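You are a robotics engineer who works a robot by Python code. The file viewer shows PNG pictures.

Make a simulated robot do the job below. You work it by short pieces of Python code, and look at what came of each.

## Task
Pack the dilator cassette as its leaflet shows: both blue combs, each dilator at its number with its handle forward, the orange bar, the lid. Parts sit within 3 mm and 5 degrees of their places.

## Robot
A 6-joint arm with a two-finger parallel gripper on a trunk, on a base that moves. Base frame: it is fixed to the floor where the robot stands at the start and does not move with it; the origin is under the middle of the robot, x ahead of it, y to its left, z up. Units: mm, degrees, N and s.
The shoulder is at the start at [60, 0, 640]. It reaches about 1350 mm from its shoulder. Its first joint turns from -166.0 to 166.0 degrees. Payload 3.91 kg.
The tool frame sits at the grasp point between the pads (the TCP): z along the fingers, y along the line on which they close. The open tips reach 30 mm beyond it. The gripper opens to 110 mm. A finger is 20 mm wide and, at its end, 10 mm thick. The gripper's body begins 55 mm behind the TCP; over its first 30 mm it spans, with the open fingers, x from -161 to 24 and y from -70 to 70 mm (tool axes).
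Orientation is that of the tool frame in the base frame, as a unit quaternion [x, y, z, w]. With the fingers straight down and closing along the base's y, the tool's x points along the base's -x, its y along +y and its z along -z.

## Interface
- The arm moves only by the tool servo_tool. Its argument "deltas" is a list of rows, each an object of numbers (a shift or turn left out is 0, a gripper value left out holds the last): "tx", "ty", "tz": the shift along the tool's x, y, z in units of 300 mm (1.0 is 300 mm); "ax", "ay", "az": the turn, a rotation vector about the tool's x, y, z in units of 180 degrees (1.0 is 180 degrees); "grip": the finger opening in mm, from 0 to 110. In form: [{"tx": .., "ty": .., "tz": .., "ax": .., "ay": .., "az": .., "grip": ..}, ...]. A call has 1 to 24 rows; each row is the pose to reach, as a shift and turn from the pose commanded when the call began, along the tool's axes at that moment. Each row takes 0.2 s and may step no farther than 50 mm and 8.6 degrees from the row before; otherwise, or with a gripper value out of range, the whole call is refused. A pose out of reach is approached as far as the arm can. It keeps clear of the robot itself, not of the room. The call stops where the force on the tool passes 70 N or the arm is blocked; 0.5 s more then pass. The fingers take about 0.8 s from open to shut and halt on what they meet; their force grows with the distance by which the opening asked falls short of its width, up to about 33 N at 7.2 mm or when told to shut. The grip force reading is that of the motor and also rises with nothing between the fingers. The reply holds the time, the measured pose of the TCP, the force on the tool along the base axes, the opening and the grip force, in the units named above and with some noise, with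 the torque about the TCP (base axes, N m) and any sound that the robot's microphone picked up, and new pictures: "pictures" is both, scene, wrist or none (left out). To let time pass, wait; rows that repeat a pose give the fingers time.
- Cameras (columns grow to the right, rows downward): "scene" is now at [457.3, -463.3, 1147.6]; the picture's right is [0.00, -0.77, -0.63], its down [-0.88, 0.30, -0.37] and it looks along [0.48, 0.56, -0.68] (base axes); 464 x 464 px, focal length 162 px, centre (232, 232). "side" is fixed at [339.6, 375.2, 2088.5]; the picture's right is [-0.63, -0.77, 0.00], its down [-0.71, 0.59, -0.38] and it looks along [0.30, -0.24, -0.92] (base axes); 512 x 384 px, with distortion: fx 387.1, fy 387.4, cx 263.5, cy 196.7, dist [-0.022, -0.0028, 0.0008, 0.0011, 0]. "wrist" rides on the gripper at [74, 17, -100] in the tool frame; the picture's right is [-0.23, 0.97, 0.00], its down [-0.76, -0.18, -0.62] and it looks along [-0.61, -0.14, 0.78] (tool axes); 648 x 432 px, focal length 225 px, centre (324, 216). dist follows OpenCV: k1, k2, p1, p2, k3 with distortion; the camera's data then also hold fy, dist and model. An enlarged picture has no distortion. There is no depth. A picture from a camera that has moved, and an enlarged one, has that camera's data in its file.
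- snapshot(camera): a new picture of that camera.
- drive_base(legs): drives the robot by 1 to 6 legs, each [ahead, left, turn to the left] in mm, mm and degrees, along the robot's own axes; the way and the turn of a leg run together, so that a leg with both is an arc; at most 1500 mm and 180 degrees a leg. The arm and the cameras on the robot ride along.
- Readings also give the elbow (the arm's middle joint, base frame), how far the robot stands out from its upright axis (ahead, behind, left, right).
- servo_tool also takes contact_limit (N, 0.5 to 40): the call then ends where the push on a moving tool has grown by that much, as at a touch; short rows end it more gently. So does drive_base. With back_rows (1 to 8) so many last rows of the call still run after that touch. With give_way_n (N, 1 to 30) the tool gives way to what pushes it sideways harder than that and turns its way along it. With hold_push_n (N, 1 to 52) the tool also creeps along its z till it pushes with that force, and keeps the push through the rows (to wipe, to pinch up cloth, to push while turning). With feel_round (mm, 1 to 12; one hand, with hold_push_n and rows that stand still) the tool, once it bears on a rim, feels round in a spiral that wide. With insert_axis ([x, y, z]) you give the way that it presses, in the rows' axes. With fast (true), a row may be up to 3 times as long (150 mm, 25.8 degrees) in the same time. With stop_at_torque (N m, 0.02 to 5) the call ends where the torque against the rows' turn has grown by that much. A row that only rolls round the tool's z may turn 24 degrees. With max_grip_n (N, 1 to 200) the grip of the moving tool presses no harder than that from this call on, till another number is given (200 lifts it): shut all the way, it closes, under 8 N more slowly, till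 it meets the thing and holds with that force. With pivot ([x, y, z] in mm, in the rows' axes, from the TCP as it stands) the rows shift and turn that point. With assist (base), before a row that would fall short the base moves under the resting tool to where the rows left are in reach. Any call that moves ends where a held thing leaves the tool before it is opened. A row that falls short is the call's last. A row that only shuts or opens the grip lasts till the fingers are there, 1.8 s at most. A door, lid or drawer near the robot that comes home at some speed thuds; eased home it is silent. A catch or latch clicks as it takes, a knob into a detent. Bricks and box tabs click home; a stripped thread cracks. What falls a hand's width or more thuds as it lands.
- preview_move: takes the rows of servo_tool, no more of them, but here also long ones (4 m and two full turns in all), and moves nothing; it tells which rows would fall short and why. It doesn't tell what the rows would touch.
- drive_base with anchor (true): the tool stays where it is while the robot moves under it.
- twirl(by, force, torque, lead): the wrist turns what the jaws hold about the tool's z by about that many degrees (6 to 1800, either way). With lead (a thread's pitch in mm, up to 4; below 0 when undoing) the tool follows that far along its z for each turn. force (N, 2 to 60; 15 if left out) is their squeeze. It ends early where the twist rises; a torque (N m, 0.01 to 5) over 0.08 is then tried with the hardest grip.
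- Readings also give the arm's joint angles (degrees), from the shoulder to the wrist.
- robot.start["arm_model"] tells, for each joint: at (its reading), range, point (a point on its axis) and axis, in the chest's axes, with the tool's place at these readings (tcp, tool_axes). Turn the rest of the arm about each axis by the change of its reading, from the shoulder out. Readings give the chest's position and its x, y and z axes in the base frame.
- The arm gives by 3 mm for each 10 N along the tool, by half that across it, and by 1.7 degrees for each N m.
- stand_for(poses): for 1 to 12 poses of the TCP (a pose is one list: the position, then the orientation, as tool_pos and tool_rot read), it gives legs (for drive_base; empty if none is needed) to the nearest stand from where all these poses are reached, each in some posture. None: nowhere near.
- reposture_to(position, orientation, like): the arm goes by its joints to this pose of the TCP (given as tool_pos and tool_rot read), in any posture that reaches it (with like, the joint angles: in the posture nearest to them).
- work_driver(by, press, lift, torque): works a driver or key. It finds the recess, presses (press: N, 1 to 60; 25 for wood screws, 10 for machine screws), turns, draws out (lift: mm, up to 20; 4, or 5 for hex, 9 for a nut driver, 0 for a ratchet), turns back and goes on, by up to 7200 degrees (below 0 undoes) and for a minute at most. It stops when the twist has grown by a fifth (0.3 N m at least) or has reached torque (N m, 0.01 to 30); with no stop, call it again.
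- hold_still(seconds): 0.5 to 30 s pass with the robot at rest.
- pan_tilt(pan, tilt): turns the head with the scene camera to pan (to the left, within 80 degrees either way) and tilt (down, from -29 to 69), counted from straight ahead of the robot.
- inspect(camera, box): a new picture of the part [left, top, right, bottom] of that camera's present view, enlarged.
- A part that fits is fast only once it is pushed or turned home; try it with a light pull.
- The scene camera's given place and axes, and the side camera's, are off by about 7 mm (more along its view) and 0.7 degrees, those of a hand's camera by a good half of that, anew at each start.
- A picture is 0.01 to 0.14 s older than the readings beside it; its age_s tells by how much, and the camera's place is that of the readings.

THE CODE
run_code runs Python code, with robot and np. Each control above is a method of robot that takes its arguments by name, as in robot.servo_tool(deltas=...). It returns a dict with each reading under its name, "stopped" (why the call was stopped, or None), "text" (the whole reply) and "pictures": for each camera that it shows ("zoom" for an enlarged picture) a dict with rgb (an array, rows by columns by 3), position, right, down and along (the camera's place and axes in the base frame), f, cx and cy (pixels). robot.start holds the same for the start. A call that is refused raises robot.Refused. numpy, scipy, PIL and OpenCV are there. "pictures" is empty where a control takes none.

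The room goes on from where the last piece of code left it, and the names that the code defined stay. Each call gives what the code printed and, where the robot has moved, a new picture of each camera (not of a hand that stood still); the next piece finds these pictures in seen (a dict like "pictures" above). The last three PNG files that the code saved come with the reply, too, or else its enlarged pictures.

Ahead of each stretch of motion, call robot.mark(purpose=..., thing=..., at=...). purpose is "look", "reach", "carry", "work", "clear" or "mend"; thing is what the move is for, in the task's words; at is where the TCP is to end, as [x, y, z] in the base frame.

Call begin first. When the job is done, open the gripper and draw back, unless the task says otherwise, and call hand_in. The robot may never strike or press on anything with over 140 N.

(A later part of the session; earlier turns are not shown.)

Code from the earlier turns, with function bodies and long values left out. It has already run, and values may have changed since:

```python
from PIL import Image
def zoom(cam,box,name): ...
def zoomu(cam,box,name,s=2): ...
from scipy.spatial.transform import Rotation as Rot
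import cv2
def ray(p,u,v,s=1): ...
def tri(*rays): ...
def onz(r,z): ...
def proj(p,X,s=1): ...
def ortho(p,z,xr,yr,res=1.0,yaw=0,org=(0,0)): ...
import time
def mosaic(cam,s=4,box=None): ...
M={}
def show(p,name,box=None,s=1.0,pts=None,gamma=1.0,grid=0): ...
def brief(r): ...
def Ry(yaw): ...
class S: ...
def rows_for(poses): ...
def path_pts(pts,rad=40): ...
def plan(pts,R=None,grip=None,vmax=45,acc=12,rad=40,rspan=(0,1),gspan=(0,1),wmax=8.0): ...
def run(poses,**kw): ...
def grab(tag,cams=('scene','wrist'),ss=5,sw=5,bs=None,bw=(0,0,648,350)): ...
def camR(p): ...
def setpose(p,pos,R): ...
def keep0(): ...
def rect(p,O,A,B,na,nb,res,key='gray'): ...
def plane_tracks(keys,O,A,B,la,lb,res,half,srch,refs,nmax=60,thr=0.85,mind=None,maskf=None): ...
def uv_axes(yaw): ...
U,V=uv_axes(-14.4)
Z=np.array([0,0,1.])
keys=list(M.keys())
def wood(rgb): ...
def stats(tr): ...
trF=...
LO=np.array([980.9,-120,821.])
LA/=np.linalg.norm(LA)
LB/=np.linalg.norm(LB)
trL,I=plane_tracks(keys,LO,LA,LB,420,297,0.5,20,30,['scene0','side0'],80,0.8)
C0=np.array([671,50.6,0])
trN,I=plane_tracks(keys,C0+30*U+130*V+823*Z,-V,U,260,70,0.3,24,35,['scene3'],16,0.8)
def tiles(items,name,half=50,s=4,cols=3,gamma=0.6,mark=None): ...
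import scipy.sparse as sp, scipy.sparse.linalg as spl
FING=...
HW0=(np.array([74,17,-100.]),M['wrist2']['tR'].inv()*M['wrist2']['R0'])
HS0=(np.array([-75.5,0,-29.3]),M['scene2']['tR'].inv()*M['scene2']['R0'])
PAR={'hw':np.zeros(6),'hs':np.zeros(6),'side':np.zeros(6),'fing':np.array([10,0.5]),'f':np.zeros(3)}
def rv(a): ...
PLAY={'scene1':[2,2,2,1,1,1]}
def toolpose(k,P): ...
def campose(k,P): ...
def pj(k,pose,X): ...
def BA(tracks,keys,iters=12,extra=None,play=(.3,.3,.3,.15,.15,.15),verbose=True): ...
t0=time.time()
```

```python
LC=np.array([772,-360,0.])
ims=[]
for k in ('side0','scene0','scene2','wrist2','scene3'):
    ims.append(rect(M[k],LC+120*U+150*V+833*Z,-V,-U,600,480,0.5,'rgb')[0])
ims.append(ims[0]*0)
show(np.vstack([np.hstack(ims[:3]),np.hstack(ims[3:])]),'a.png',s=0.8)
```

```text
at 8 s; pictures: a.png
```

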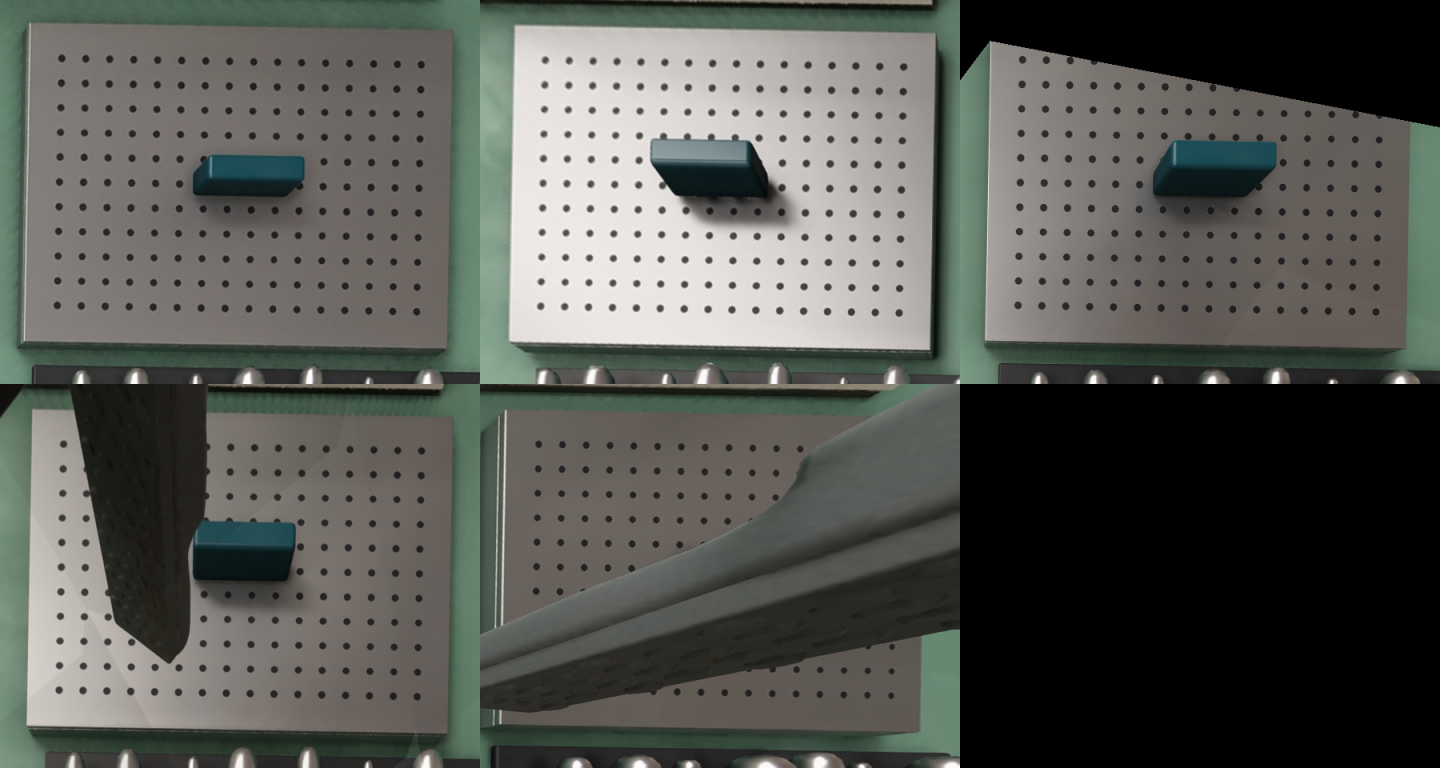

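```python
def fitplane(tr):
    X=np.array([t['X'] for t in tr]); m=np.ones(len(X),bool)
    for i in range(8):
        c=X[m].mean(0); n=np.linalg.svd(X[m]-c)[2][2]; d=np.abs((X-c)@n); m=d<max(0.3,2.5*np.median(d))
    return c,n
c,n=fitplane(trL); LO=LO-n*((LO-c)@n); LA=LA-n*(LA@n); LA/=np.linalg.norm(LA); LB=np.cross(n,LA); LB*=np.sign(LB[2])
def notdark(rgb): return cv2.medianBlur(rgb,15)[...,0]>75
def alltracks(keys):
    trF,I=plane_tracks(keys,np.array([-500,-1400,0.]),np.array([1.,0,0]),np.array([0,1.,0]),2400,2800,2.0,24,8,keys,60,0.85,40,wood)
    trL,I=plane_tracks(keys,LO,LA,LB,420,297,0.5,20,10,['scene0','side0'],60,0.85)
    trN,I=plane_tracks(keys,C0+30*U+130*V+PAR['zN'][0]*Z,-V,U,260,70,0.3,24,15,['scene3'],16,0.85)
    trD,I=plane_tracks(keys,LC+100*U+130*V+PAR['zD'][0]*Z,-V,-U,260,195,0.3,12,12,['side0'],170,0.9,None,notdark)
    for t in trF: t['z']='floor'
    for t in trN: t['z']='zN'
    for t in trD: t['z']='zD'
    for t in (trF,trL,trN,trD): print(stats(t))
    return trF,trL,trN,trD
PAR['zD']=np.array([835.])
trF,trL,trN,trD=alltracks(keys)
BA(trF+trL+trN+trD,keys,play=(2,2,2,.5,.5,.5))
for k in keys:
    m=M[k]; print(k,m['position']-m['p0'],(camR(m)*m['R0'].inv()).as_rotvec(degrees=True),'| cam frame',m['R0'].inv().apply(m['position']-m['p0']),(m['R0'].inv()*camR(m)).as_rotvec(degrees=True))
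```

```text
(95, {'side0': 23, 'scene1': 67, 'wrist0': 25, 'scene0': 39, 'wrist2': 25, 'wrist3': 22, 'scene2': 15})
(81, {'scene0': 81, 'wrist2': 16, 'side0': 73, 'scene3': 10, 'wrist3': 5})
(16, {'scene3': 16, 'side0': 16, 'scene0': 14, 'wrist0': 13, 'wrist3': 16, 'wrist2': 3, 'scene2': 1})
(19, {'side0': 19, 'scene0': 5, 'scene2': 11, 'wrist2': 11})
side0 131 med 0.08 >2px 1
scene0 139 med 0.07 >2px 2
wrist0 38 med 0.18 >2px 1
scene1 67 med 0.18 >2px 3
scene2 27 med 0.12 >2px 0
wrist2 55 med 0.10 >2px 0
scene3 26 med 0.09 >2px 0
wrist3 43 med 0.07 >2px 0
hw [-2.3  -0.44 -0.17  0.    0.38  0.12]
hs [ 2.55  3.09  2.87 -0.14  0.02 -0.68]
side [ 1.08 -5.56  1.14  0.11  0.02  0.47]
fing [9.57 0.71]
f [0. 0. 0.]
zN [826.62]
T0 [ 0.02 -0.46 -0.12 -0.01 -0.03 -0.08]
s0 [-0.74  1.92 -0.04 -0.37 -0.54  0.39]
T1 [ 0.08 -0.36 -0.11 -0.03 -0.02 -0.05]
s1 [-0.72 -1.3  -0.08 -0.09 -0.11 -0.08]
T2 [-0.05  0.2  -0.5   0.14 -0.13 -0.12]
s2 [ 0.32  0.11  0.07 -0.02  0.03 -0.12]
T3 [-0.05  0.64  0.54 -0.01  0.02  0.01]
s3 [ 0.61  1.43  0.24 -0.01  0.   -0.13]
zD [831.82]
side0 [ 1.08 -5.56  1.14] [0.11 0.02 0.47] | cam frame [ 3.61 -4.47  0.62] [-0.08 -0.24 -0.4 ]
scene0 [-0.74  1.92 -0.04] [-0.37 -0.54  0.39] | cam frame [-1.46  1.24  0.75] [ 0.17  0.01 -0.74]
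wrist0 [ 3.05  0.37 -1.19] [ 0.03  0.17 -0.21] | cam frame [1.05 1.52 2.73] [ 0.17 -0.14  0.16]
scene1 [-1.71  2.03 -2.82] [ 0.2  -0.17  0.67] | cam frame [-2.03  0.64  3.23] [ 0.17  0.04 -0.69]
scene2 [-4.33  0.97 -3.17] [0.24 0.01 0.67] | cam frame [-3.43  1.56  3.94] [ 0.14  0.05 -0.7 ]
wrist2 [ 1.35  0.92 -0.93] [-0.09  0.17 -0.24] | cam frame [0.27 0.69 1.73] [ 0.19 -0.16  0.18]
scene3 [-5.58 -0.82 -3.4 ] [0.17 0.15 0.68] | cam frame [-4.95  1.36  4.13] [ 0.11  0.05 -0.71]
wrist3 [ 0.73  0.91 -0.74] [-0.19  0.22 -0.25] | cam frame [-0.11  0.45  1.3 ] [ 0.28 -0.09  0.25]
at 8 s; pictures: none, as the robot has not moved
```

```python
PAR['d']=np.array([-1.3,-2.3]); PLAY.clear()
def campose(k,P):
    m=M[k]
    if k.startswith('side'): return m['p0']+P['side'][:3],rv(P['side'][3:])*m['R0']
    if k=='scene0': return m['p0']+P['s0'][:3],rv(P['s0'][3:])*m['R0']
    tp,tR=toolpose(k,P)
    if k.startswith('wrist'): H,h,d=HW0,P['hw'],0
    else: H,h,d=HS0,P['hs']+P['s'+k[5:]],np.r_[P['d'],0]
    return tp+tR.apply(H[0]+h[:3])+d,tR*rv(h[3:])*H[1]
def lidtracks(keys):
    tr,I=plane_tracks(keys,LC+100*U+130*V+PAR['zD'][0]*Z,-V,-U,260,195,0.5,9,6,['side0'],90,0.88,30,notdark)
    for t in tr: t['z']='zD'
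    print(stats(tr)); return tr
trD=lidtracks(keys)
BA(trF+trL+trN+trD,keys,play=(.3,.3,.3,.05,.05,.05))
def topview(k,org,yaw,z,ur,vr,res,gamma=1.0,tick=10):
    u,v=uv_axes(yaw); O=np.array([org[0],org[1],z])+ur[1]*u+vr[1]*v
    im=rect(M[k],O,-v,-u,int((vr[1]-vr[0])/res),int((ur[1]-ur[0])/res),res,'rgb')[0]
    im=(255*(im/255.)**gamma).astype(np.uint8)
    for a in np.arange(np.ceil(ur[0]/tick)*tick,ur[1],tick):
        y=int(round((ur[1]-a)/res)); cv2.line(im,(0,y),(8,y),(255,255,0),1); cv2.putText(im,'%g'%a,(9,y+4),0,0.35,(255,255,0))
    for a in np.arange(np.ceil(vr[0]/tick)*tick,vr[1],tick):
        x=int(round((vr[1]-a)/res)); cv2.line(im,(x,0),(x,8),(255,255,0),1); cv2.putText(im,'%g'%a,(x-10,19),0,0.35,(255,255,0))
    return im
show(topview('scene3',C0,-14.4,864,(-110,160),(-140,140),0.25),'a.png')
show(topview('wrist3',C0,-14.4,864,(-110,160),(-140,140),0.25),'b.png')
show(topview('side0',C0,-14.4,864,(-110,160),(-140,140),0.25),'c.png');
```

```text
(90, {'side0': 90, 'scene0': 86, 'scene2': 79, 'wrist2': 52, 'scene3': 49})
side0 202 med 0.08 >2px 1
scene0 220 med 0.05 >2px 1
wrist0 38 med 0.17 >2px 1
scene1 67 med 0.18 >2px 3
scene2 95 med 0.04 >2px 0
wrist2 96 med 0.07 >2px 0
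scene3 75 med 0.05 >2px 0
wrist3 43 med 0.07 >2px 0
hw [-2.25 -0.48 -0.19 -0.02  0.36  0.13]
hs [ 0.56  4.2   2.95 -0.18  0.01 -0.79]
side [ 1.62 -6.02  1.87  0.14  0.05  0.47]
fing [9.57 0.72]
f [0. 0. 0.]
zN [826.63]
T0 [ 0.09 -0.49 -0.14 -0.    0.02 -0.07]
s0 [-0.54  1.76 -0.04 -0.34 -0.5   0.39]
T1 [ 0.04 -0.35 -0.09  0.03 -0.08 -0.08]
s1 [-0.01 -0.01 -0.05 -0.02 -0.01 -0.  ]
T2 [-0.06  0.22 -0.46  0.14 -0.09 -0.11]
s2 [-0.01  0.04 -0.05  0.01  0.01  0.  ]
T3 [-0.08  0.65  0.58  0.    0.03  0.01]
s3 [ 0.02 -0.02  0.1   0.01 -0.   -0.  ]
zD [831.67]
d [-1.18 -2.29]
at 8 s; pictures: a.png, b.png, c.png
```

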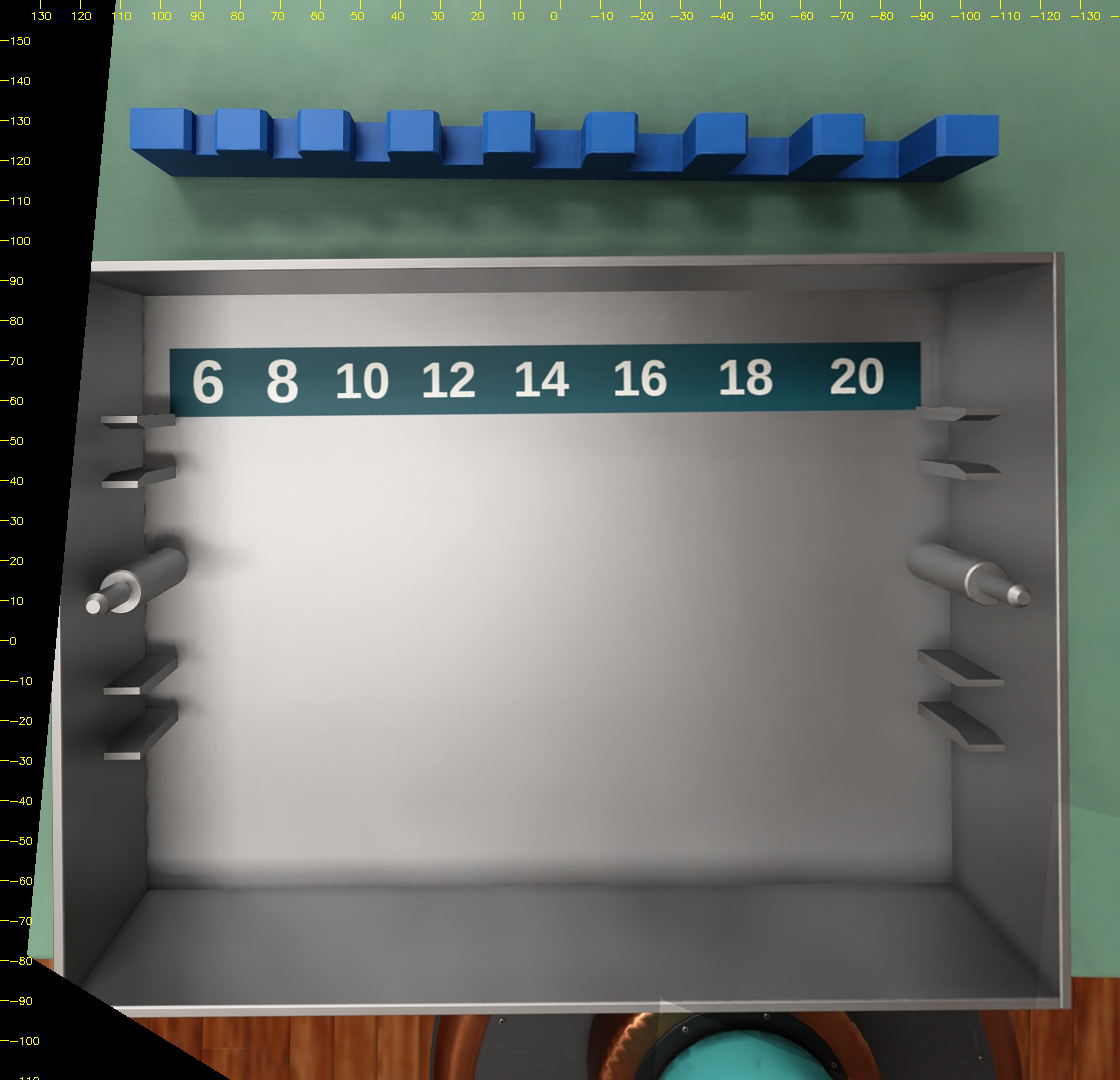

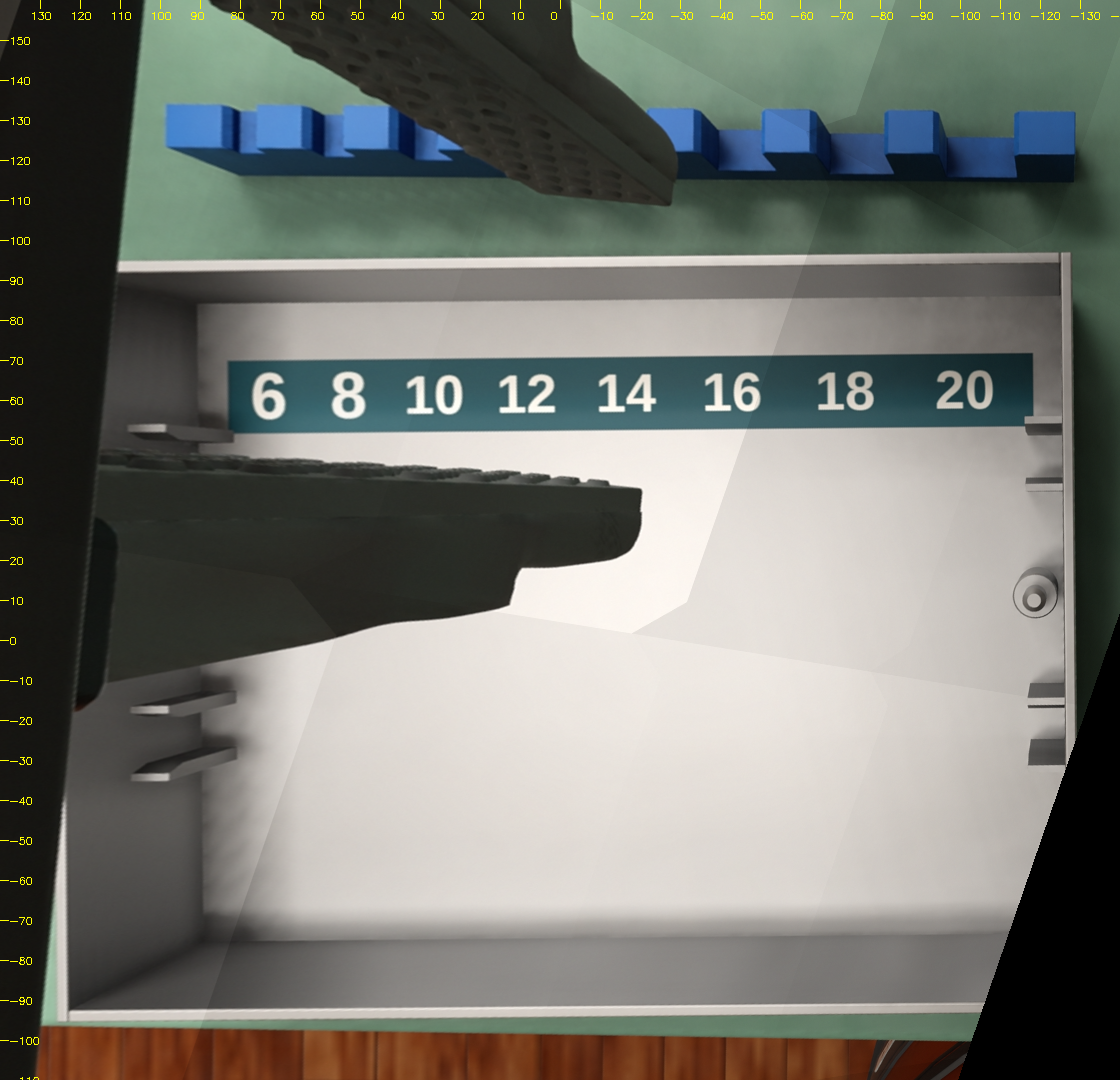

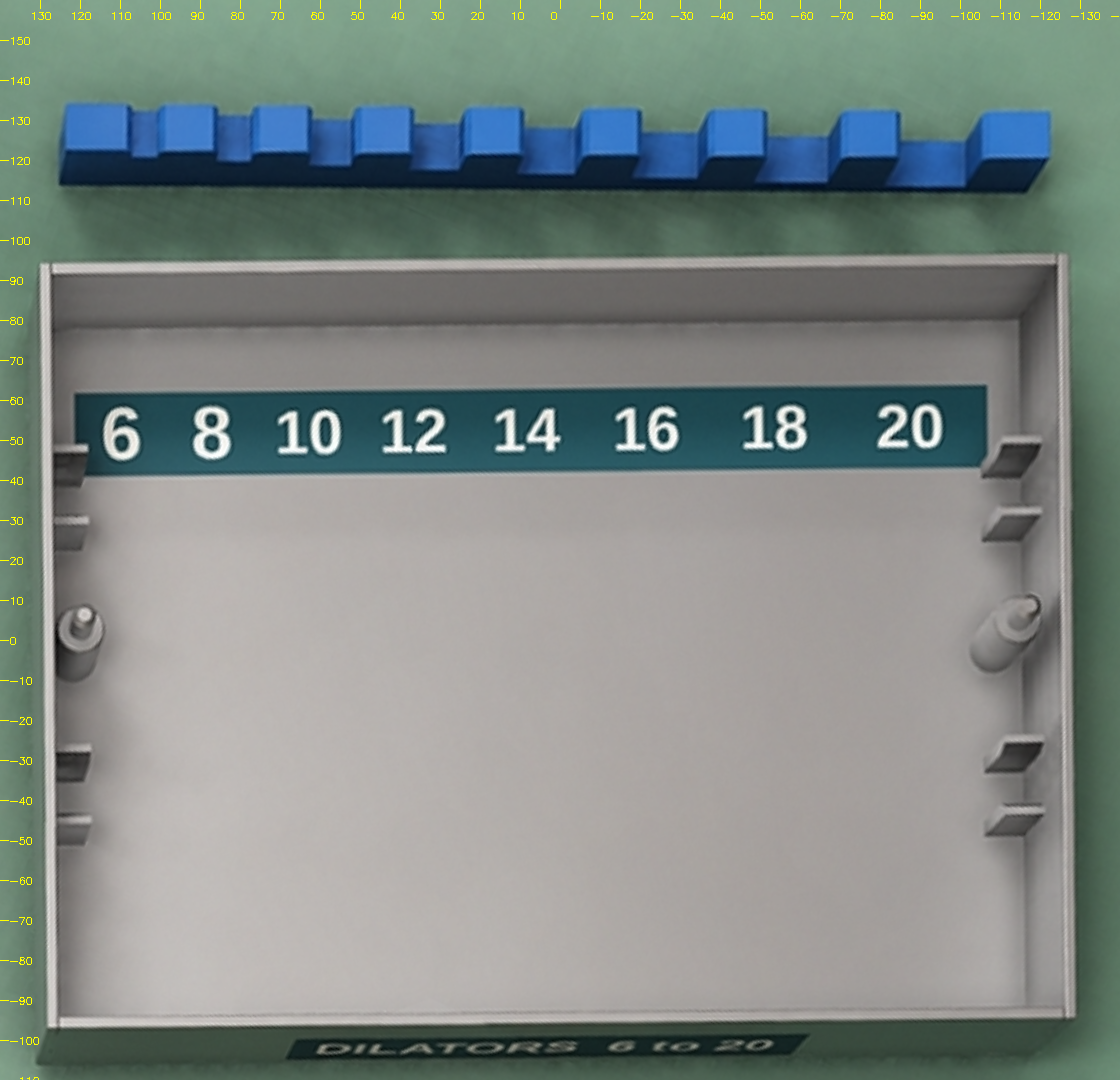

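```python
def tvray(k,px,org,yaw,z,ur,vr,res):
    u,v=uv_axes(yaw); P=np.array([org[0],org[1],z])+(ur[1]-px[1]*res)*u+(vr[1]-px[0]*res)*v
    d=P-M[k]['position']; return M[k]['position'],d/np.linalg.norm(d)
A_=(C0,-14.4,864,(-110,160),(-140,140),0.25)
F={'BR':dict(scene3=(1064,252),wrist3=(1070,253),side0=(1068,254)),
'FR':dict(scene3=(1071,1008),side0=(1075,1017)),
'FL':dict(wrist3=(58,1021),side0=(48,1028)),
'pinL':dict(scene3=(93,607),side0=(84,614)),
'pinR':dict(scene3=(1023,597),wrist3=(1034,600),side0=(1033,603)),
'postL':dict(scene3=(120,591),side0=(80,629)),
'postR':dict(scene3=(986,583),wrist3=(1035,595),side0=(1016,620)),
'tabL1':dict(scene3=(137,419.5),wrist3=(166,428),side0=(87,449)),
'tabL2':dict(scene3=(137,484),side0=(88,520)),
'tabL3':dict(scene3=(139,691),wrist3=(168,709),side0=(91,748)),
'tabL4':dict(scene3=(140,756),wrist3=(169,777),side0=(91,820)),
'tabR1':dict(scene3=(965,410.5),wrist3=(1025,420),side0=(1003,439)),
'tabR2':dict(scene3=(966,475),wrist3=(1026,487.5),side0=(1004,510.5)),
'tabR3':dict(scene3=(968,682),wrist3=(1028,701.5),side0=(1006,739)),
'tabR4':dict(scene3=(969,747.5),wrist3=(1029,769),side0=(1007,810)),
'cA_LB':dict(scene3=(131,108),wrist3=(166.5,104),side0=(66,103.5)),
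'cA_LF':dict(scene3=(130.5,149),wrist3=(166,147),side0=(65.5,149)),
'cA_RB':dict(scene3=(999,115),wrist3=(1075,112),side0=(1050,112.5)),
'cA_RF':dict(scene3=(999,156),wrist3=(1074.5,155),side0=(1049.5,158.5)),
'cA_Lbot':dict(scene3=(173,176),wrist3=(239,174.5),side0=(59.5,184)),
'cA_Rbot':dict(scene3=(940,183),wrist3=(1074,181.5),side0=(1028,192.5)),
}
Q={}
for n,d in F.items():
    X,e=tri(*[tvray(k,px,*A_) for k,px in d.items()]); Q[n]=X
yawC=np.degrees(np.arctan2(*(Q['FL']-Q['FR'])[[1,0]]))-90; print('yaw',yawC,np.degrees(np.arctan2(*(Q['BR']-Q['FR'])[[1,0]])),np.degrees(np.arctan2(*(Q['pinL']-Q['pinR'])[[1,0]]))-90)
CC=(Q['BR']+Q['FL'])/2; print(CC); Uc,Vc=uv_axes(yawC)
def toC(X): X=np.asarray(X); return np.stack([(X-CC)@Uc,(X-CC)@Vc,X[...,2]],-1)
def frC(u,v,z): return np.array([CC[0],CC[1],0])+u*Uc+v*Vc+z*Z
for n,d in F.items(): print(n,Q[n],toC(Q[n]),tri(*[tvray(k,px,*A_) for k,px in d.items()])[1])
```

```text
yaw -13.799690308186939 -13.85691925949416 -13.79122730858171
[671.42  50.66 862.13]
BR [733.49 -97.09 862.35] [  95.53 -128.68  862.35] [0.1, 0.0, 0.1]
FR [548.   -51.34 862.28] [ -95.53 -128.49  862.28] [0.1, 0.1]
FL [609.35 198.42 861.91] [-95.53 128.68 861.91] [0.0, 0.0]
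pinL [707.62 163.74 861.25] [  8.18 118.45 861.25] [0.1, 0.1]
pinR [651.06 -66.68 861.35] [   8.22 -118.81  861.35] [0.3, 0.2, 0.5]
postL [707.81 163.86 849.85] [  8.34 118.61 849.85] [0.1, 0.1]
postR [651.04 -66.3  849.72] [   8.11 -118.45  849.72] [0.1, 0.1, 0.2]
tabL1 [752.71 150.07 845.91] [ 55.23 115.93 845.91] [0.0, 0.1, 0.1]
tabL2 [735.1  154.38 846.19] [ 37.1  115.91 846.19] [0.1, 0.1]
tabL3 [678.95 168.07 846.33] [-20.7  115.81 846.33] [0.1, 0.1, 0.1]
tabL4 [661.19 172.54 846.15] [-39.01 115.92 846.15] [0.0, 0.1, 0.0]
tabR1 [697.26 -75.47 846.01] [  55.18 -116.32  846.01] [0.1, 0.2, 0.1]
tabR2 [679.61 -71.21 846.02] [  37.03 -116.4   846.02] [0.2, 0.2, 0.1]
tabR3 [623.37 -57.32 846.05] [ -20.91 -116.32  846.05] [0.1, 0.1, 0.1]
tabR4 [605.73 -52.99 846.28] [ -39.07 -116.32  846.28] [0.1, 0.1, 0.1]
cA_LB [840.92 132.45 840.87] [145.1  119.86 840.87] [0.1, 0.1, 0.1]
cA_LF [829.54 135.51 840.91] [133.32 120.12 840.91] [0.1, 0.0, 0.1]
cA_RB [ 776.34 -109.67  841.25] [ 140.13 -130.68  841.25] [0.1, 0.1, 0.2]
cA_RF [ 764.89 -106.57  841.41] [ 128.27 -130.4   841.41] [0.1, 0.0, 0.1]
cA_Lbot [829.69 135.14 819.24] [133.55 119.79 819.24] [0.3, 0.2, 0.1]
cA_Rbot [ 765.46 -107.17  818.61] [ 128.97 -130.85  818.61] [0.3, 0.3, 0.4]
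at 8 s; pictures: none, as the robot has not moved
```

```python
cA=(Q['cA_LB']+Q['cA_LF']+Q['cA_RB']+Q['cA_RF'])/4; d=Q['cA_LB']+Q['cA_LF']-Q['cA_RB']-Q['cA_RF']; yA=np.degrees(np.arctan2(d[1],d[0])); print(cA,yA,np.linalg.norm(d)/2)
gA=cA-12*uv_axes(yA)[0]; gA[2]=854
robot.mark(purpose='reach',thing='blue comb',at=gA.round(1).tolist())
off=np.array([-1.6,1.5,1.3]); roff=np.array([-0.23,0.14,-0.1])
r=run(plan([gA-off+[0,0,70],gA-off],rv(-roff)*Ry(yA),30,acc=9,rad=40,rspan=(0,.6)))
grab('4',ss=4,sw=4)
show(M['scene4'],'a.png',s=0.4);
```

```text
[802.92  12.93 841.11] 75.05503208274253 250.577445376197
{'stopped': None, 'time': 9.7, 'tool_pos': [801.8, 0.3, 854.4], 'tool_rot': [-0.608, 0.794, 0.001, -0.001], 'wrist_force': [0.0, 0.1, -1.0], 'torque': [0.02, 0.0, -0.03], 'opening': 29.9, 'grasp_force': 0.1, 'joint angles': [-0.1, 15.6, 0.0, 93.5, -0.1, 70.6, -74.8]}
 rows 8 meas-cmd [0.37 0.47 1.7 ] [-0.21  0.3  -0.27] []
scene in tool [-75.19   1.23 -28.92]
wrist in tool [  73.67   19.03 -100.92]
at 10 s; pictures: scene, wrist, side, a.png
```

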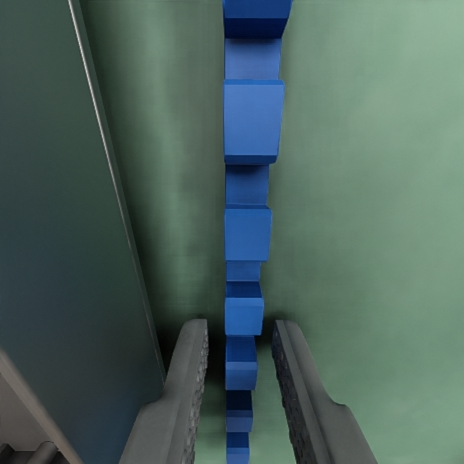

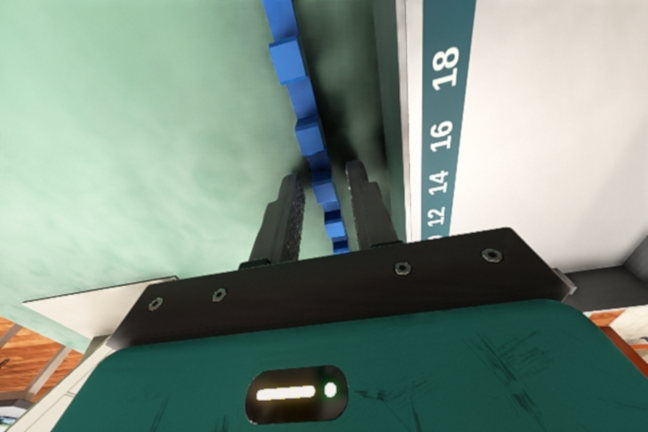

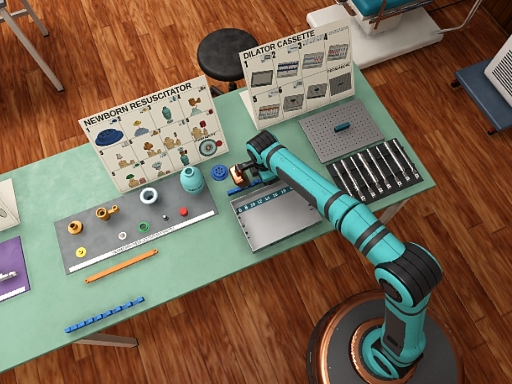

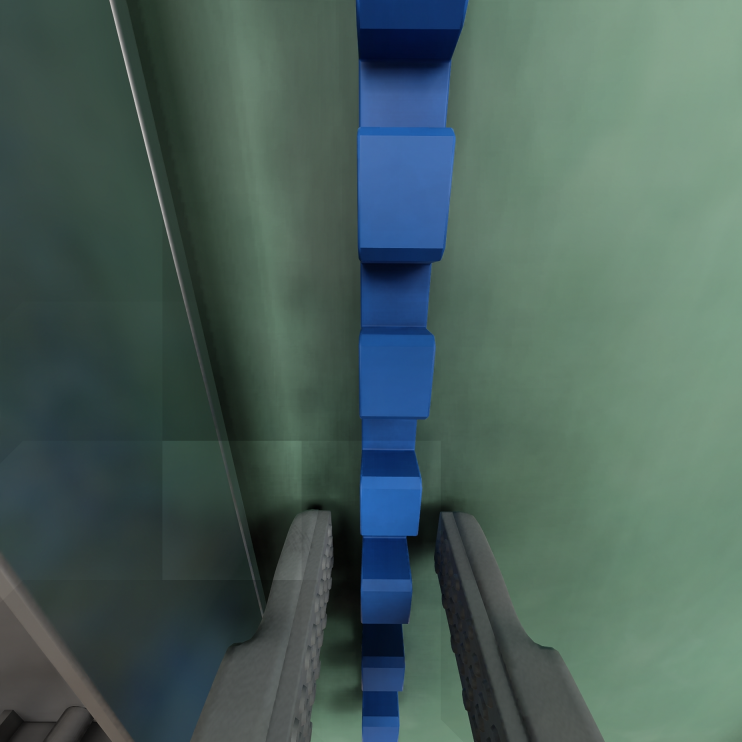

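```python
def initviews(tag):
    keep0(); PAR.setdefault('T'+tag,np.zeros(6)); PAR.setdefault('s'+tag,np.zeros(6))
    for c in ('scene','wrist','side'):
        if c+tag in M: setpose(M[c+tag],*campose(c+tag,PAR))
initviews('4')
ims=[topview(k,cA,yA-90,841.1,(-16,16),(-130,130),0.18) for k in ('side0','scene3','wrist3','scene4','wrist4')]
show(np.vstack(ims),'a.png')
# comb side face
u,v=uv_axes(yA-90)
ims=[rect(M[k],cA-6*u+130*v+4*Z,-v,-Z,1444,170,0.18,'rgb')[0] for k in ('side0','scene3','wrist3')]
show(np.vstack(ims),'b.png',gamma=0.6);
```

```text
at 10 s; pictures: a.png, b.png
```

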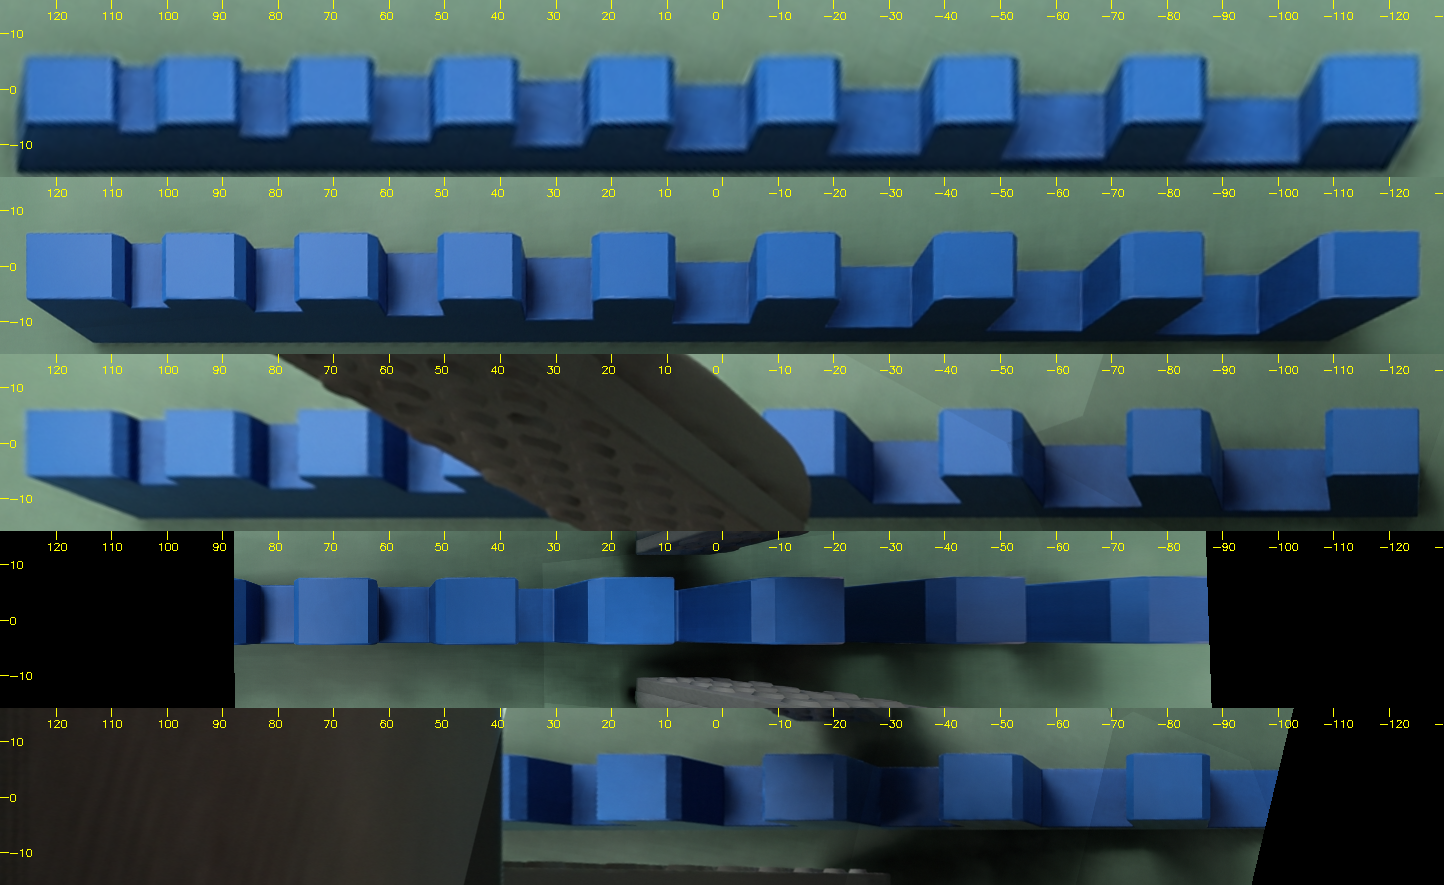

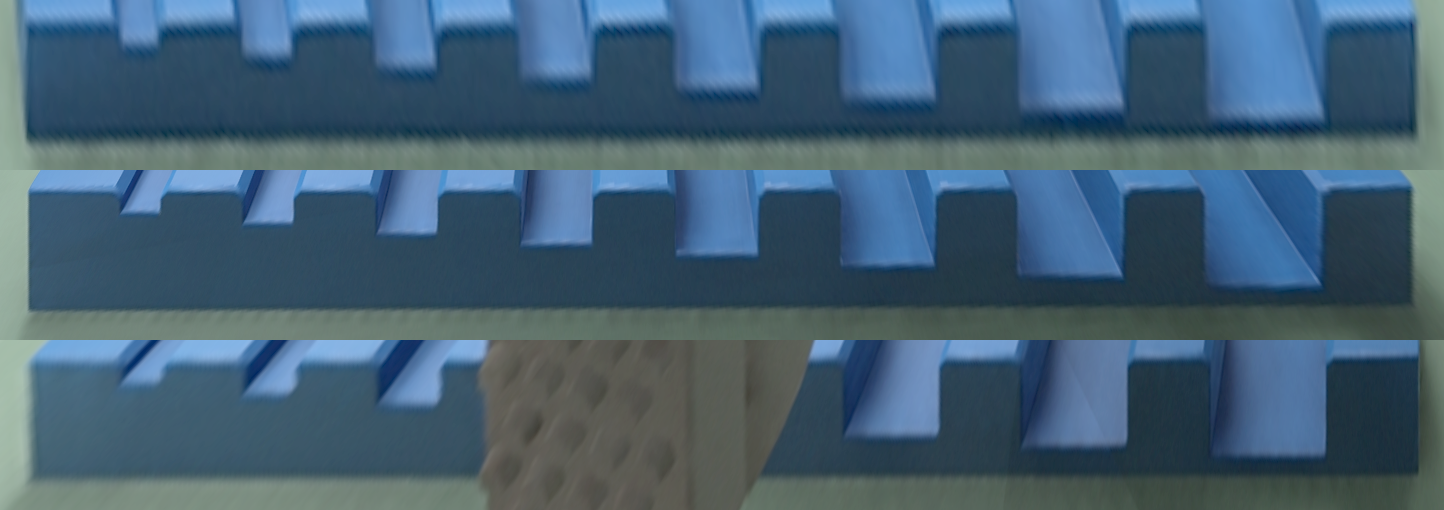

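```python
from scipy.ndimage import map_coordinates
SL={6:105,8:82,10:57,12:30,14:1,16:-30,18:-63,20:-98}
def rectE(u0,u1,v0,v1,z): return [((u0,v0,z),(u0,v1,z)),((u1,v0,z),(u1,v1,z)),((u0,v0,z),(u1,v0,z)),((u0,v1,z),(u1,v1,z))]
# object frames: x=u (back), y=v (left), z up
E_cas=rectE(-95.5,95.5,-128.6,128.6,0)+rectE(-93,93,-126.1,126.1,0)
E_comb=[]
bs=[125.3]+[SL[d]+s*(d/2+1.7) for d in SL for s in (1,-1)]+[-125.3]
for a,b in zip(bs[::2],bs[1::2]): E_comb+=rectE(-6,6,b,a,0)
def sampleE(E,step=2.0):
    P=[];T=[];I=[]
    for i,(a,b) in enumerate(E):
        a=np.array(a,float);b=np.array(b,float);L=np.linalg.norm(b-a);n=int(min(60,max(1,L/step)))
        for t in (np.arange(n)+.5)/n: P.append(a+(b-a)*(.05+.9*t));T.append((b-a)/L);I.append(i)
    return np.array(P),np.array(T),np.array(I)
def raybox(o,P,lo,hi):
    d=P-o; d[np.abs(d)<1e-9]=1e-9
    t0=(np.array(lo)-o)/d;t1=(np.array(hi)-o)/d
    a=np.minimum(t0,t1).max(1);b=np.maximum(t0,t1).min(1)
    return (a<b)&(b>0)&(a<0.999)
def cam_in_tool(k):
    tp,tR=toolpose(k,PAR); p,R=campose(k,PAR); return tR.inv().apply(p-tp),tR.inv()*R
def mul(A,B): return A[0]+A[1].apply(B[0]),A[1]*B[1]
def inv(A): return -A[1].inv().apply(A[0]),A[1].inv()
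def Rz(a): return Rot.from_euler('z',a,degrees=True)
def fit(E,pose,tag,cams=('scene','wrist'),boxes=(),oboxes=(),coarse=3.0,prior=(2,2,2,.4,.4,.4),name=None,zs=(0,),ys=(0,),step=2.0):
    """pose: object in tool frame"""
    P,T,I=sampleE(E,step); vs=[]
    for c in cams:
        k=c+tag; m=M[k]; cp=cam_in_tool(k); o=m['open']/2; X=pose[0]+pose[1].apply(P)
        ok=cp[1].inv().apply(X-cp[0])[:,2]>5; uv=pj(k,cp,X); h,w=m['rgb'].shape[:2]
        ok&=(uv[:,0]>15)&(uv[:,0]<w-15)&(uv[:,1]>15)&(uv[:,1]<h-15)
        for lo,hi in [((-11,o-.3,-60),(11,o+11.5,30.5)),((-11,-o-11.5,-60),(11,-o+.3,30.5)),((-13,o,-60),(13,o+18,12)),((-13,-o-18,-60),(13,-o,12)),((-26,-72,-200),(26,72,-53))]+list(boxes): ok&=~raybox(cp[0],X,lo,hi)
        co=pose[1].inv().apply(cp[0]-pose[0])
        for lo,hi in oboxes: ok&=~raybox(co,P,lo,hi)
        im=cv2.GaussianBlur(np.sqrt(m['rgb'].astype(np.float32))*16,(0,0),1.0)
        if ok.sum(): vs.append((k,cp,P[ok],T[ok],im,I[ok]))
    def ps(x): return mul(pose,(x[:3],rv(x[3:])))
    def uvn(v,po):
        a=pj(v[0],v[1],po[0]+po[1].apply(v[2])); b=pj(v[0],v[1],po[0]+po[1].apply(v[2]+.1*v[3])); t=b-a; t/=np.linalg.norm(t,axis=1)[:,None]
        return a,np.c_[-t[:,1],t[:,0]],t
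    Rr=70; ss=np.arange(-Rr,Rr+.1,.5); prof=[]
    for v in vs:
        a,n,t=uvn(v,pose); acc=0
        for dt in (-2,0,2):
            q=(a[:,None]+ss[None,:,None]*n[:,None]+dt*t[:,None]-.5).astype(np.float32)
            acc=acc+cv2.remap(v[4],q[...,0],q[...,1],cv2.INTER_CUBIC,borderMode=cv2.BORDER_REPLICATE)/3
        g=np.zeros(acc.shape[:2]); g[:,2:-2]=np.linalg.norm(acc[:,4:]-acc[:,:-4],axis=2)/2
        mmpx=np.linalg.norm(pose[0]+pose[1].apply(v[2])-v[1][0],axis=1)/M[v[0]]['f']
        prof.append((a,n,g,mmpx))
    def offs(x):
        po=ps(x); return [((pj(v[0],v[1],po[0]+po[1].apply(v[2]))-pr[0])*pr[1]).sum(1) for v,pr in zip(vs,prof)]
    G=np.vstack([p[2] for p in prof]); mm=np.concatenate([p[3] for p in prof]); N=len(G)
    J=np.stack([np.concatenate(offs(np.eye(6)[j]*.01))/.01 for j in range(6)],1)
    Gs=G/(G+6); best=(-1,None); gr=np.arange(-coarse,coarse+.01,.2)
    for dz in zs:
      for dyaw in ys:
        for dx in gr:
            o=(J[:,0]*dx+J[:,2]*dz+J[:,5]*dyaw)[:,None]+J[:,1:2]*gr[None]
            sc=Gs[np.arange(N)[:,None],np.clip(np.round((o+Rr)*2).astype(int),0,len(ss)-1)].sum(0); j=sc.argmax()
            if sc[j]>best[0]: best=(sc[j],np.array([dx,gr[j],dz,0,0,dyaw]))
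    x=best[1]; pk=np.zeros_like(G,bool); pk[:,1:-1]=(G[:,1:-1]>=G[:,:-2])&(G[:,1:-1]>G[:,2:])&(G[:,1:-1]>1.5)
    for it,sg in enumerate([.6,.5,.4,.3,.25,.2,.2,.2]):
        o=np.concatenate(offs(x)); spx=np.maximum(sg/mm,1.2)
        sc=pk*Gs*np.exp(-.5*((ss[None]-o[:,None])/(1.5*spx[:,None]))**2); j=np.clip(sc.argmax(1),1,len(ss)-2); ar=np.arange(N)
        den=G[ar,j-1]+G[ar,j+1]-2*G[ar,j]; tgt=ss[j]+.5*np.clip(.5*(G[ar,j-1]-G[ar,j+1])/np.where(np.abs(den)<1e-6,-1,den),-1,1)
        r=tgt-o; w=(sc[ar,j]>.02)*Gs[ar,j]/(1+(r/spx)**2)**2/np.maximum(.15/mm,.7)**2
        Hh=J.T@(w[:,None]*J)+np.diag(1/np.array(prior)**2); x=x+np.linalg.solve(Hh,J.T@(w*r)-x/np.array(prior)**2)
    inl=(np.abs(r)<1.5*spx)&(w>0)
    print('  fit dx',x,'inl %d/%d'%(inl.sum(),N),'rms mm %.2f'%np.sqrt(np.mean((r*mm)[inl]**2)),'sd',np.sqrt(np.diag(np.linalg.inv(Hh))))
    S.fitdbg=(vs,r*mm,inl)
    if name:
        po=ps(x); ims=[]
        for v in vs:
            uv=pj(v[0],v[1],po[0]+po[1].apply(v[2])); b=np.r_[uv.min(0)-40,uv.max(0)+40]; s=min(700/(b[2]-b[0]),800/(b[3]-b[1]))
            c=show(M[v[0]],None,b,s,uv); ims.append(np.pad(c,((0,max(0,805-c.shape[0])),(0,4),(0,0))))
        Image.fromarray(np.hstack(ims)).save(name)
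    return ps(x)
def TP(tag): return toolpose('wrist'+tag,PAR)
def setT(tag,pose):
    m=M['wrist'+tag]; PAR['T'+tag]=np.r_[pose[0]-m['tp'],(pose[1]*m['tR'].inv()).as_rotvec(degrees=True)]; initviews(tag)
    print('T',tag,'true-read',PAR['T'+tag],'true-cmd',pose[0]-m['cp'],(pose[1]*m['cR'].inv()).as_rotvec(degrees=True),'wcam',m['position']-m['p0'])
CAS=(CC.copy(),Rz(yawC)); WA=(cA.copy(),Rz(yA-90))
o=fit(E_comb,mul(inv(TP('4')),WA),'4',name='a.png',zs=(-1,-.5,0,.5,1)); print(o[0],(o[1]*(Ry(90).inv()).inv()).as_rotvec(degrees=True))
setT('4',mul(WA,inv(o)))
for t in '023': print(t,PAR['T'+t],M['wrist'+t]['position']-M['wrist'+t]['p0'])
```

```text
fit dx [ 1.69 -0.09  0.67 -0.14  0.23  0.1 ] inl 204/232 rms mm 0.13 sd [0.02 0.03 0.03 0.03 0.29 0.02]
[-12.4    0.48  12.62] [-0.07  0.12 -0.27]
T 4 true-read [-1.69  0.51 -0.7   0.08 -0.26 -0.1 ] true-cmd [-1.32  0.98  1.  ] [-0.13  0.04 -0.37] wcam [ 0.68  1.64 -1.67]
0 [ 0.09 -0.49 -0.14 -0.    0.02 -0.07] [ 3.16  0.28 -1.13]
2 [-0.06  0.22 -0.46  0.14 -0.09 -0.11] [ 1.39  0.88 -0.83]
3 [-0.08  0.65  0.58  0.    0.03  0.01] [ 0.75  0.84 -0.69]
at 10 s; pictures: a.png
```

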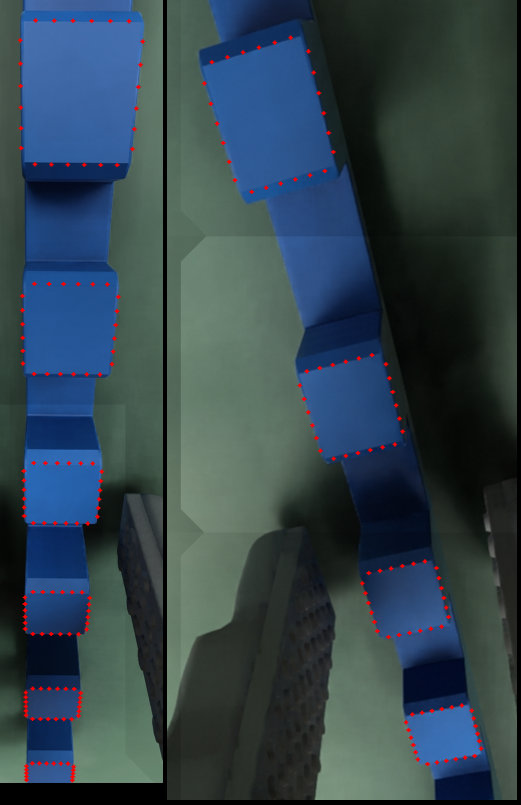

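```python
def upd_off(tag):
    m=M['wrist'+tag]; p,R=TP(tag); S.off=p-m['cp']; S.roff=R*m['cR'].inv()
upd_off('4')
def cmd_of(pose): return pose[0]-S.off, S.roff.inv()*pose[1]
def look(tag,**kw):
    kw.setdefault('ss',4);kw.setdefault('sw',4); grab(tag,**kw); initviews(tag)
    m=M['wrist'+tag]; p=.5*(m['cp']+S.off)+.5*m['tp']; R=Rot.concatenate([S.roff*m['cR'],m['tR']]).mean(); setT(tag,(p,R))
def grip(g,**kw): return run([(S.p,S.R,g)],**kw)
r=grip(0)
H=(np.array([-12.4,0,12.62]),Ry(90).inv())   # comb in the hand
def inC(u,v,z): return (frC(u,v,z),Rz(yawC))
goal=mul(inC(46.15,0,848.2),inv(H)); pc,Rc=cmd_of(goal)
robot.mark(purpose='carry',thing='blue comb',at=goal[0].round(1).tolist())
r=run(plan([S.p+[0,0,68],pc+[0,0,62],pc+[0,0,41]],Rc,acc=7,vmax=30,rad=[22,16],rspan=(.3,.9)))
look('5')
h=fit(E_comb,H,'5',coarse=1,name='a.png'); print(h[0],(h[1]*Ry(90)).as_rotvec(degrees=True))
c=fit(E_cas,mul(inv(TP('5')),CAS),'5',boxes=[((-140,-7,11),(115,7,36))],name='b.png',zs=(-1,0,1),ys=(-.3,0,.3))
setT('5',mul(CAS,inv(c)))
def rel(c,h):
    p,R=mul(inv(c),h); print('in cassette',p+[0,0,CC[2]],R.as_rotvec(degrees=True)); return p,R
rel(c,h);
```

```text
{'stopped': None, 'time': 10.3, 'tool_pos': [802.2, 0.5, 853.0], 'tool_rot': [-0.608, 0.794, 0.002, 0.003], 'wrist_force': [-0.8, 0.0, 0.1], 'torque': [-0.07, 0.06, -0.05], 'opening': 11.3, 'grasp_force': 32.7, 'joint angles': [0.0, 15.7, 0.0, 93.5, 0.3, 70.6, -75.0]}
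 rows 1 meas-cmd [0.77 0.67 0.3 ] [ 0.16  0.01 -0.27] ['mean force: [0.25, -0.18, 0.47]']
{'stopped': None, 'time': 12.6, 'tool_pos': [714.0, 26.4, 901.5], 'tool_rot': [-0.619, 0.785, -0.002, 0.0], 'wrist_force': [0.2, -0.4, -0.6], 'torque': [-0.06, -0.03, 0.03], 'opening': 11.3, 'grasp_force': 33.2, 'joint angles': [-2.4, 6.5, 0.0, 100.3, -0.2, 72.9, -74.0]}
 rows 9 meas-cmd [-0.6  -0.23  0.68] [-0.31 -0.1  -0.05] []
scene in tool [-75.46   0.13 -29.49]
wrist in tool [  73.23   17.97 -100.98]
T 5 true-read [-0.36  0.61  0.16  0.09  0.07 -0.16] true-cmd [-0.96  0.37  0.84] [-0.22 -0.03 -0.21] wcam [ 1.34  1.63 -0.69]
  fit dx [-0.12 -0.34  0.62 -0.51  0.08  0.45] inl 147/179 rms mm 0.11 sd [0.02 0.03 0.03 0.03 0.26 0.02]
[-12.06   0.12  12.  ] [-0.08  0.51 -0.45]
  fit dx [ 0.52  0.44  0.54  0.01  0.1  -0.1 ] inl 268/292 rms mm 0.16 sd [0.04 0.09 0.02 0.02 0.03 0.01]
T 5 true-read [-1.    0.39 -0.29  0.06 -0.03 -0.06] true-cmd [-1.6   0.16  0.39] [-0.25 -0.13 -0.11] wcam [ 0.64  1.42 -1.16]
in cassette [ 45.94  -1.22 889.19] [-0.59 -0.11  0.7 ]
at 13 s; pictures: scene, wrist, side, a.png, b.png
```

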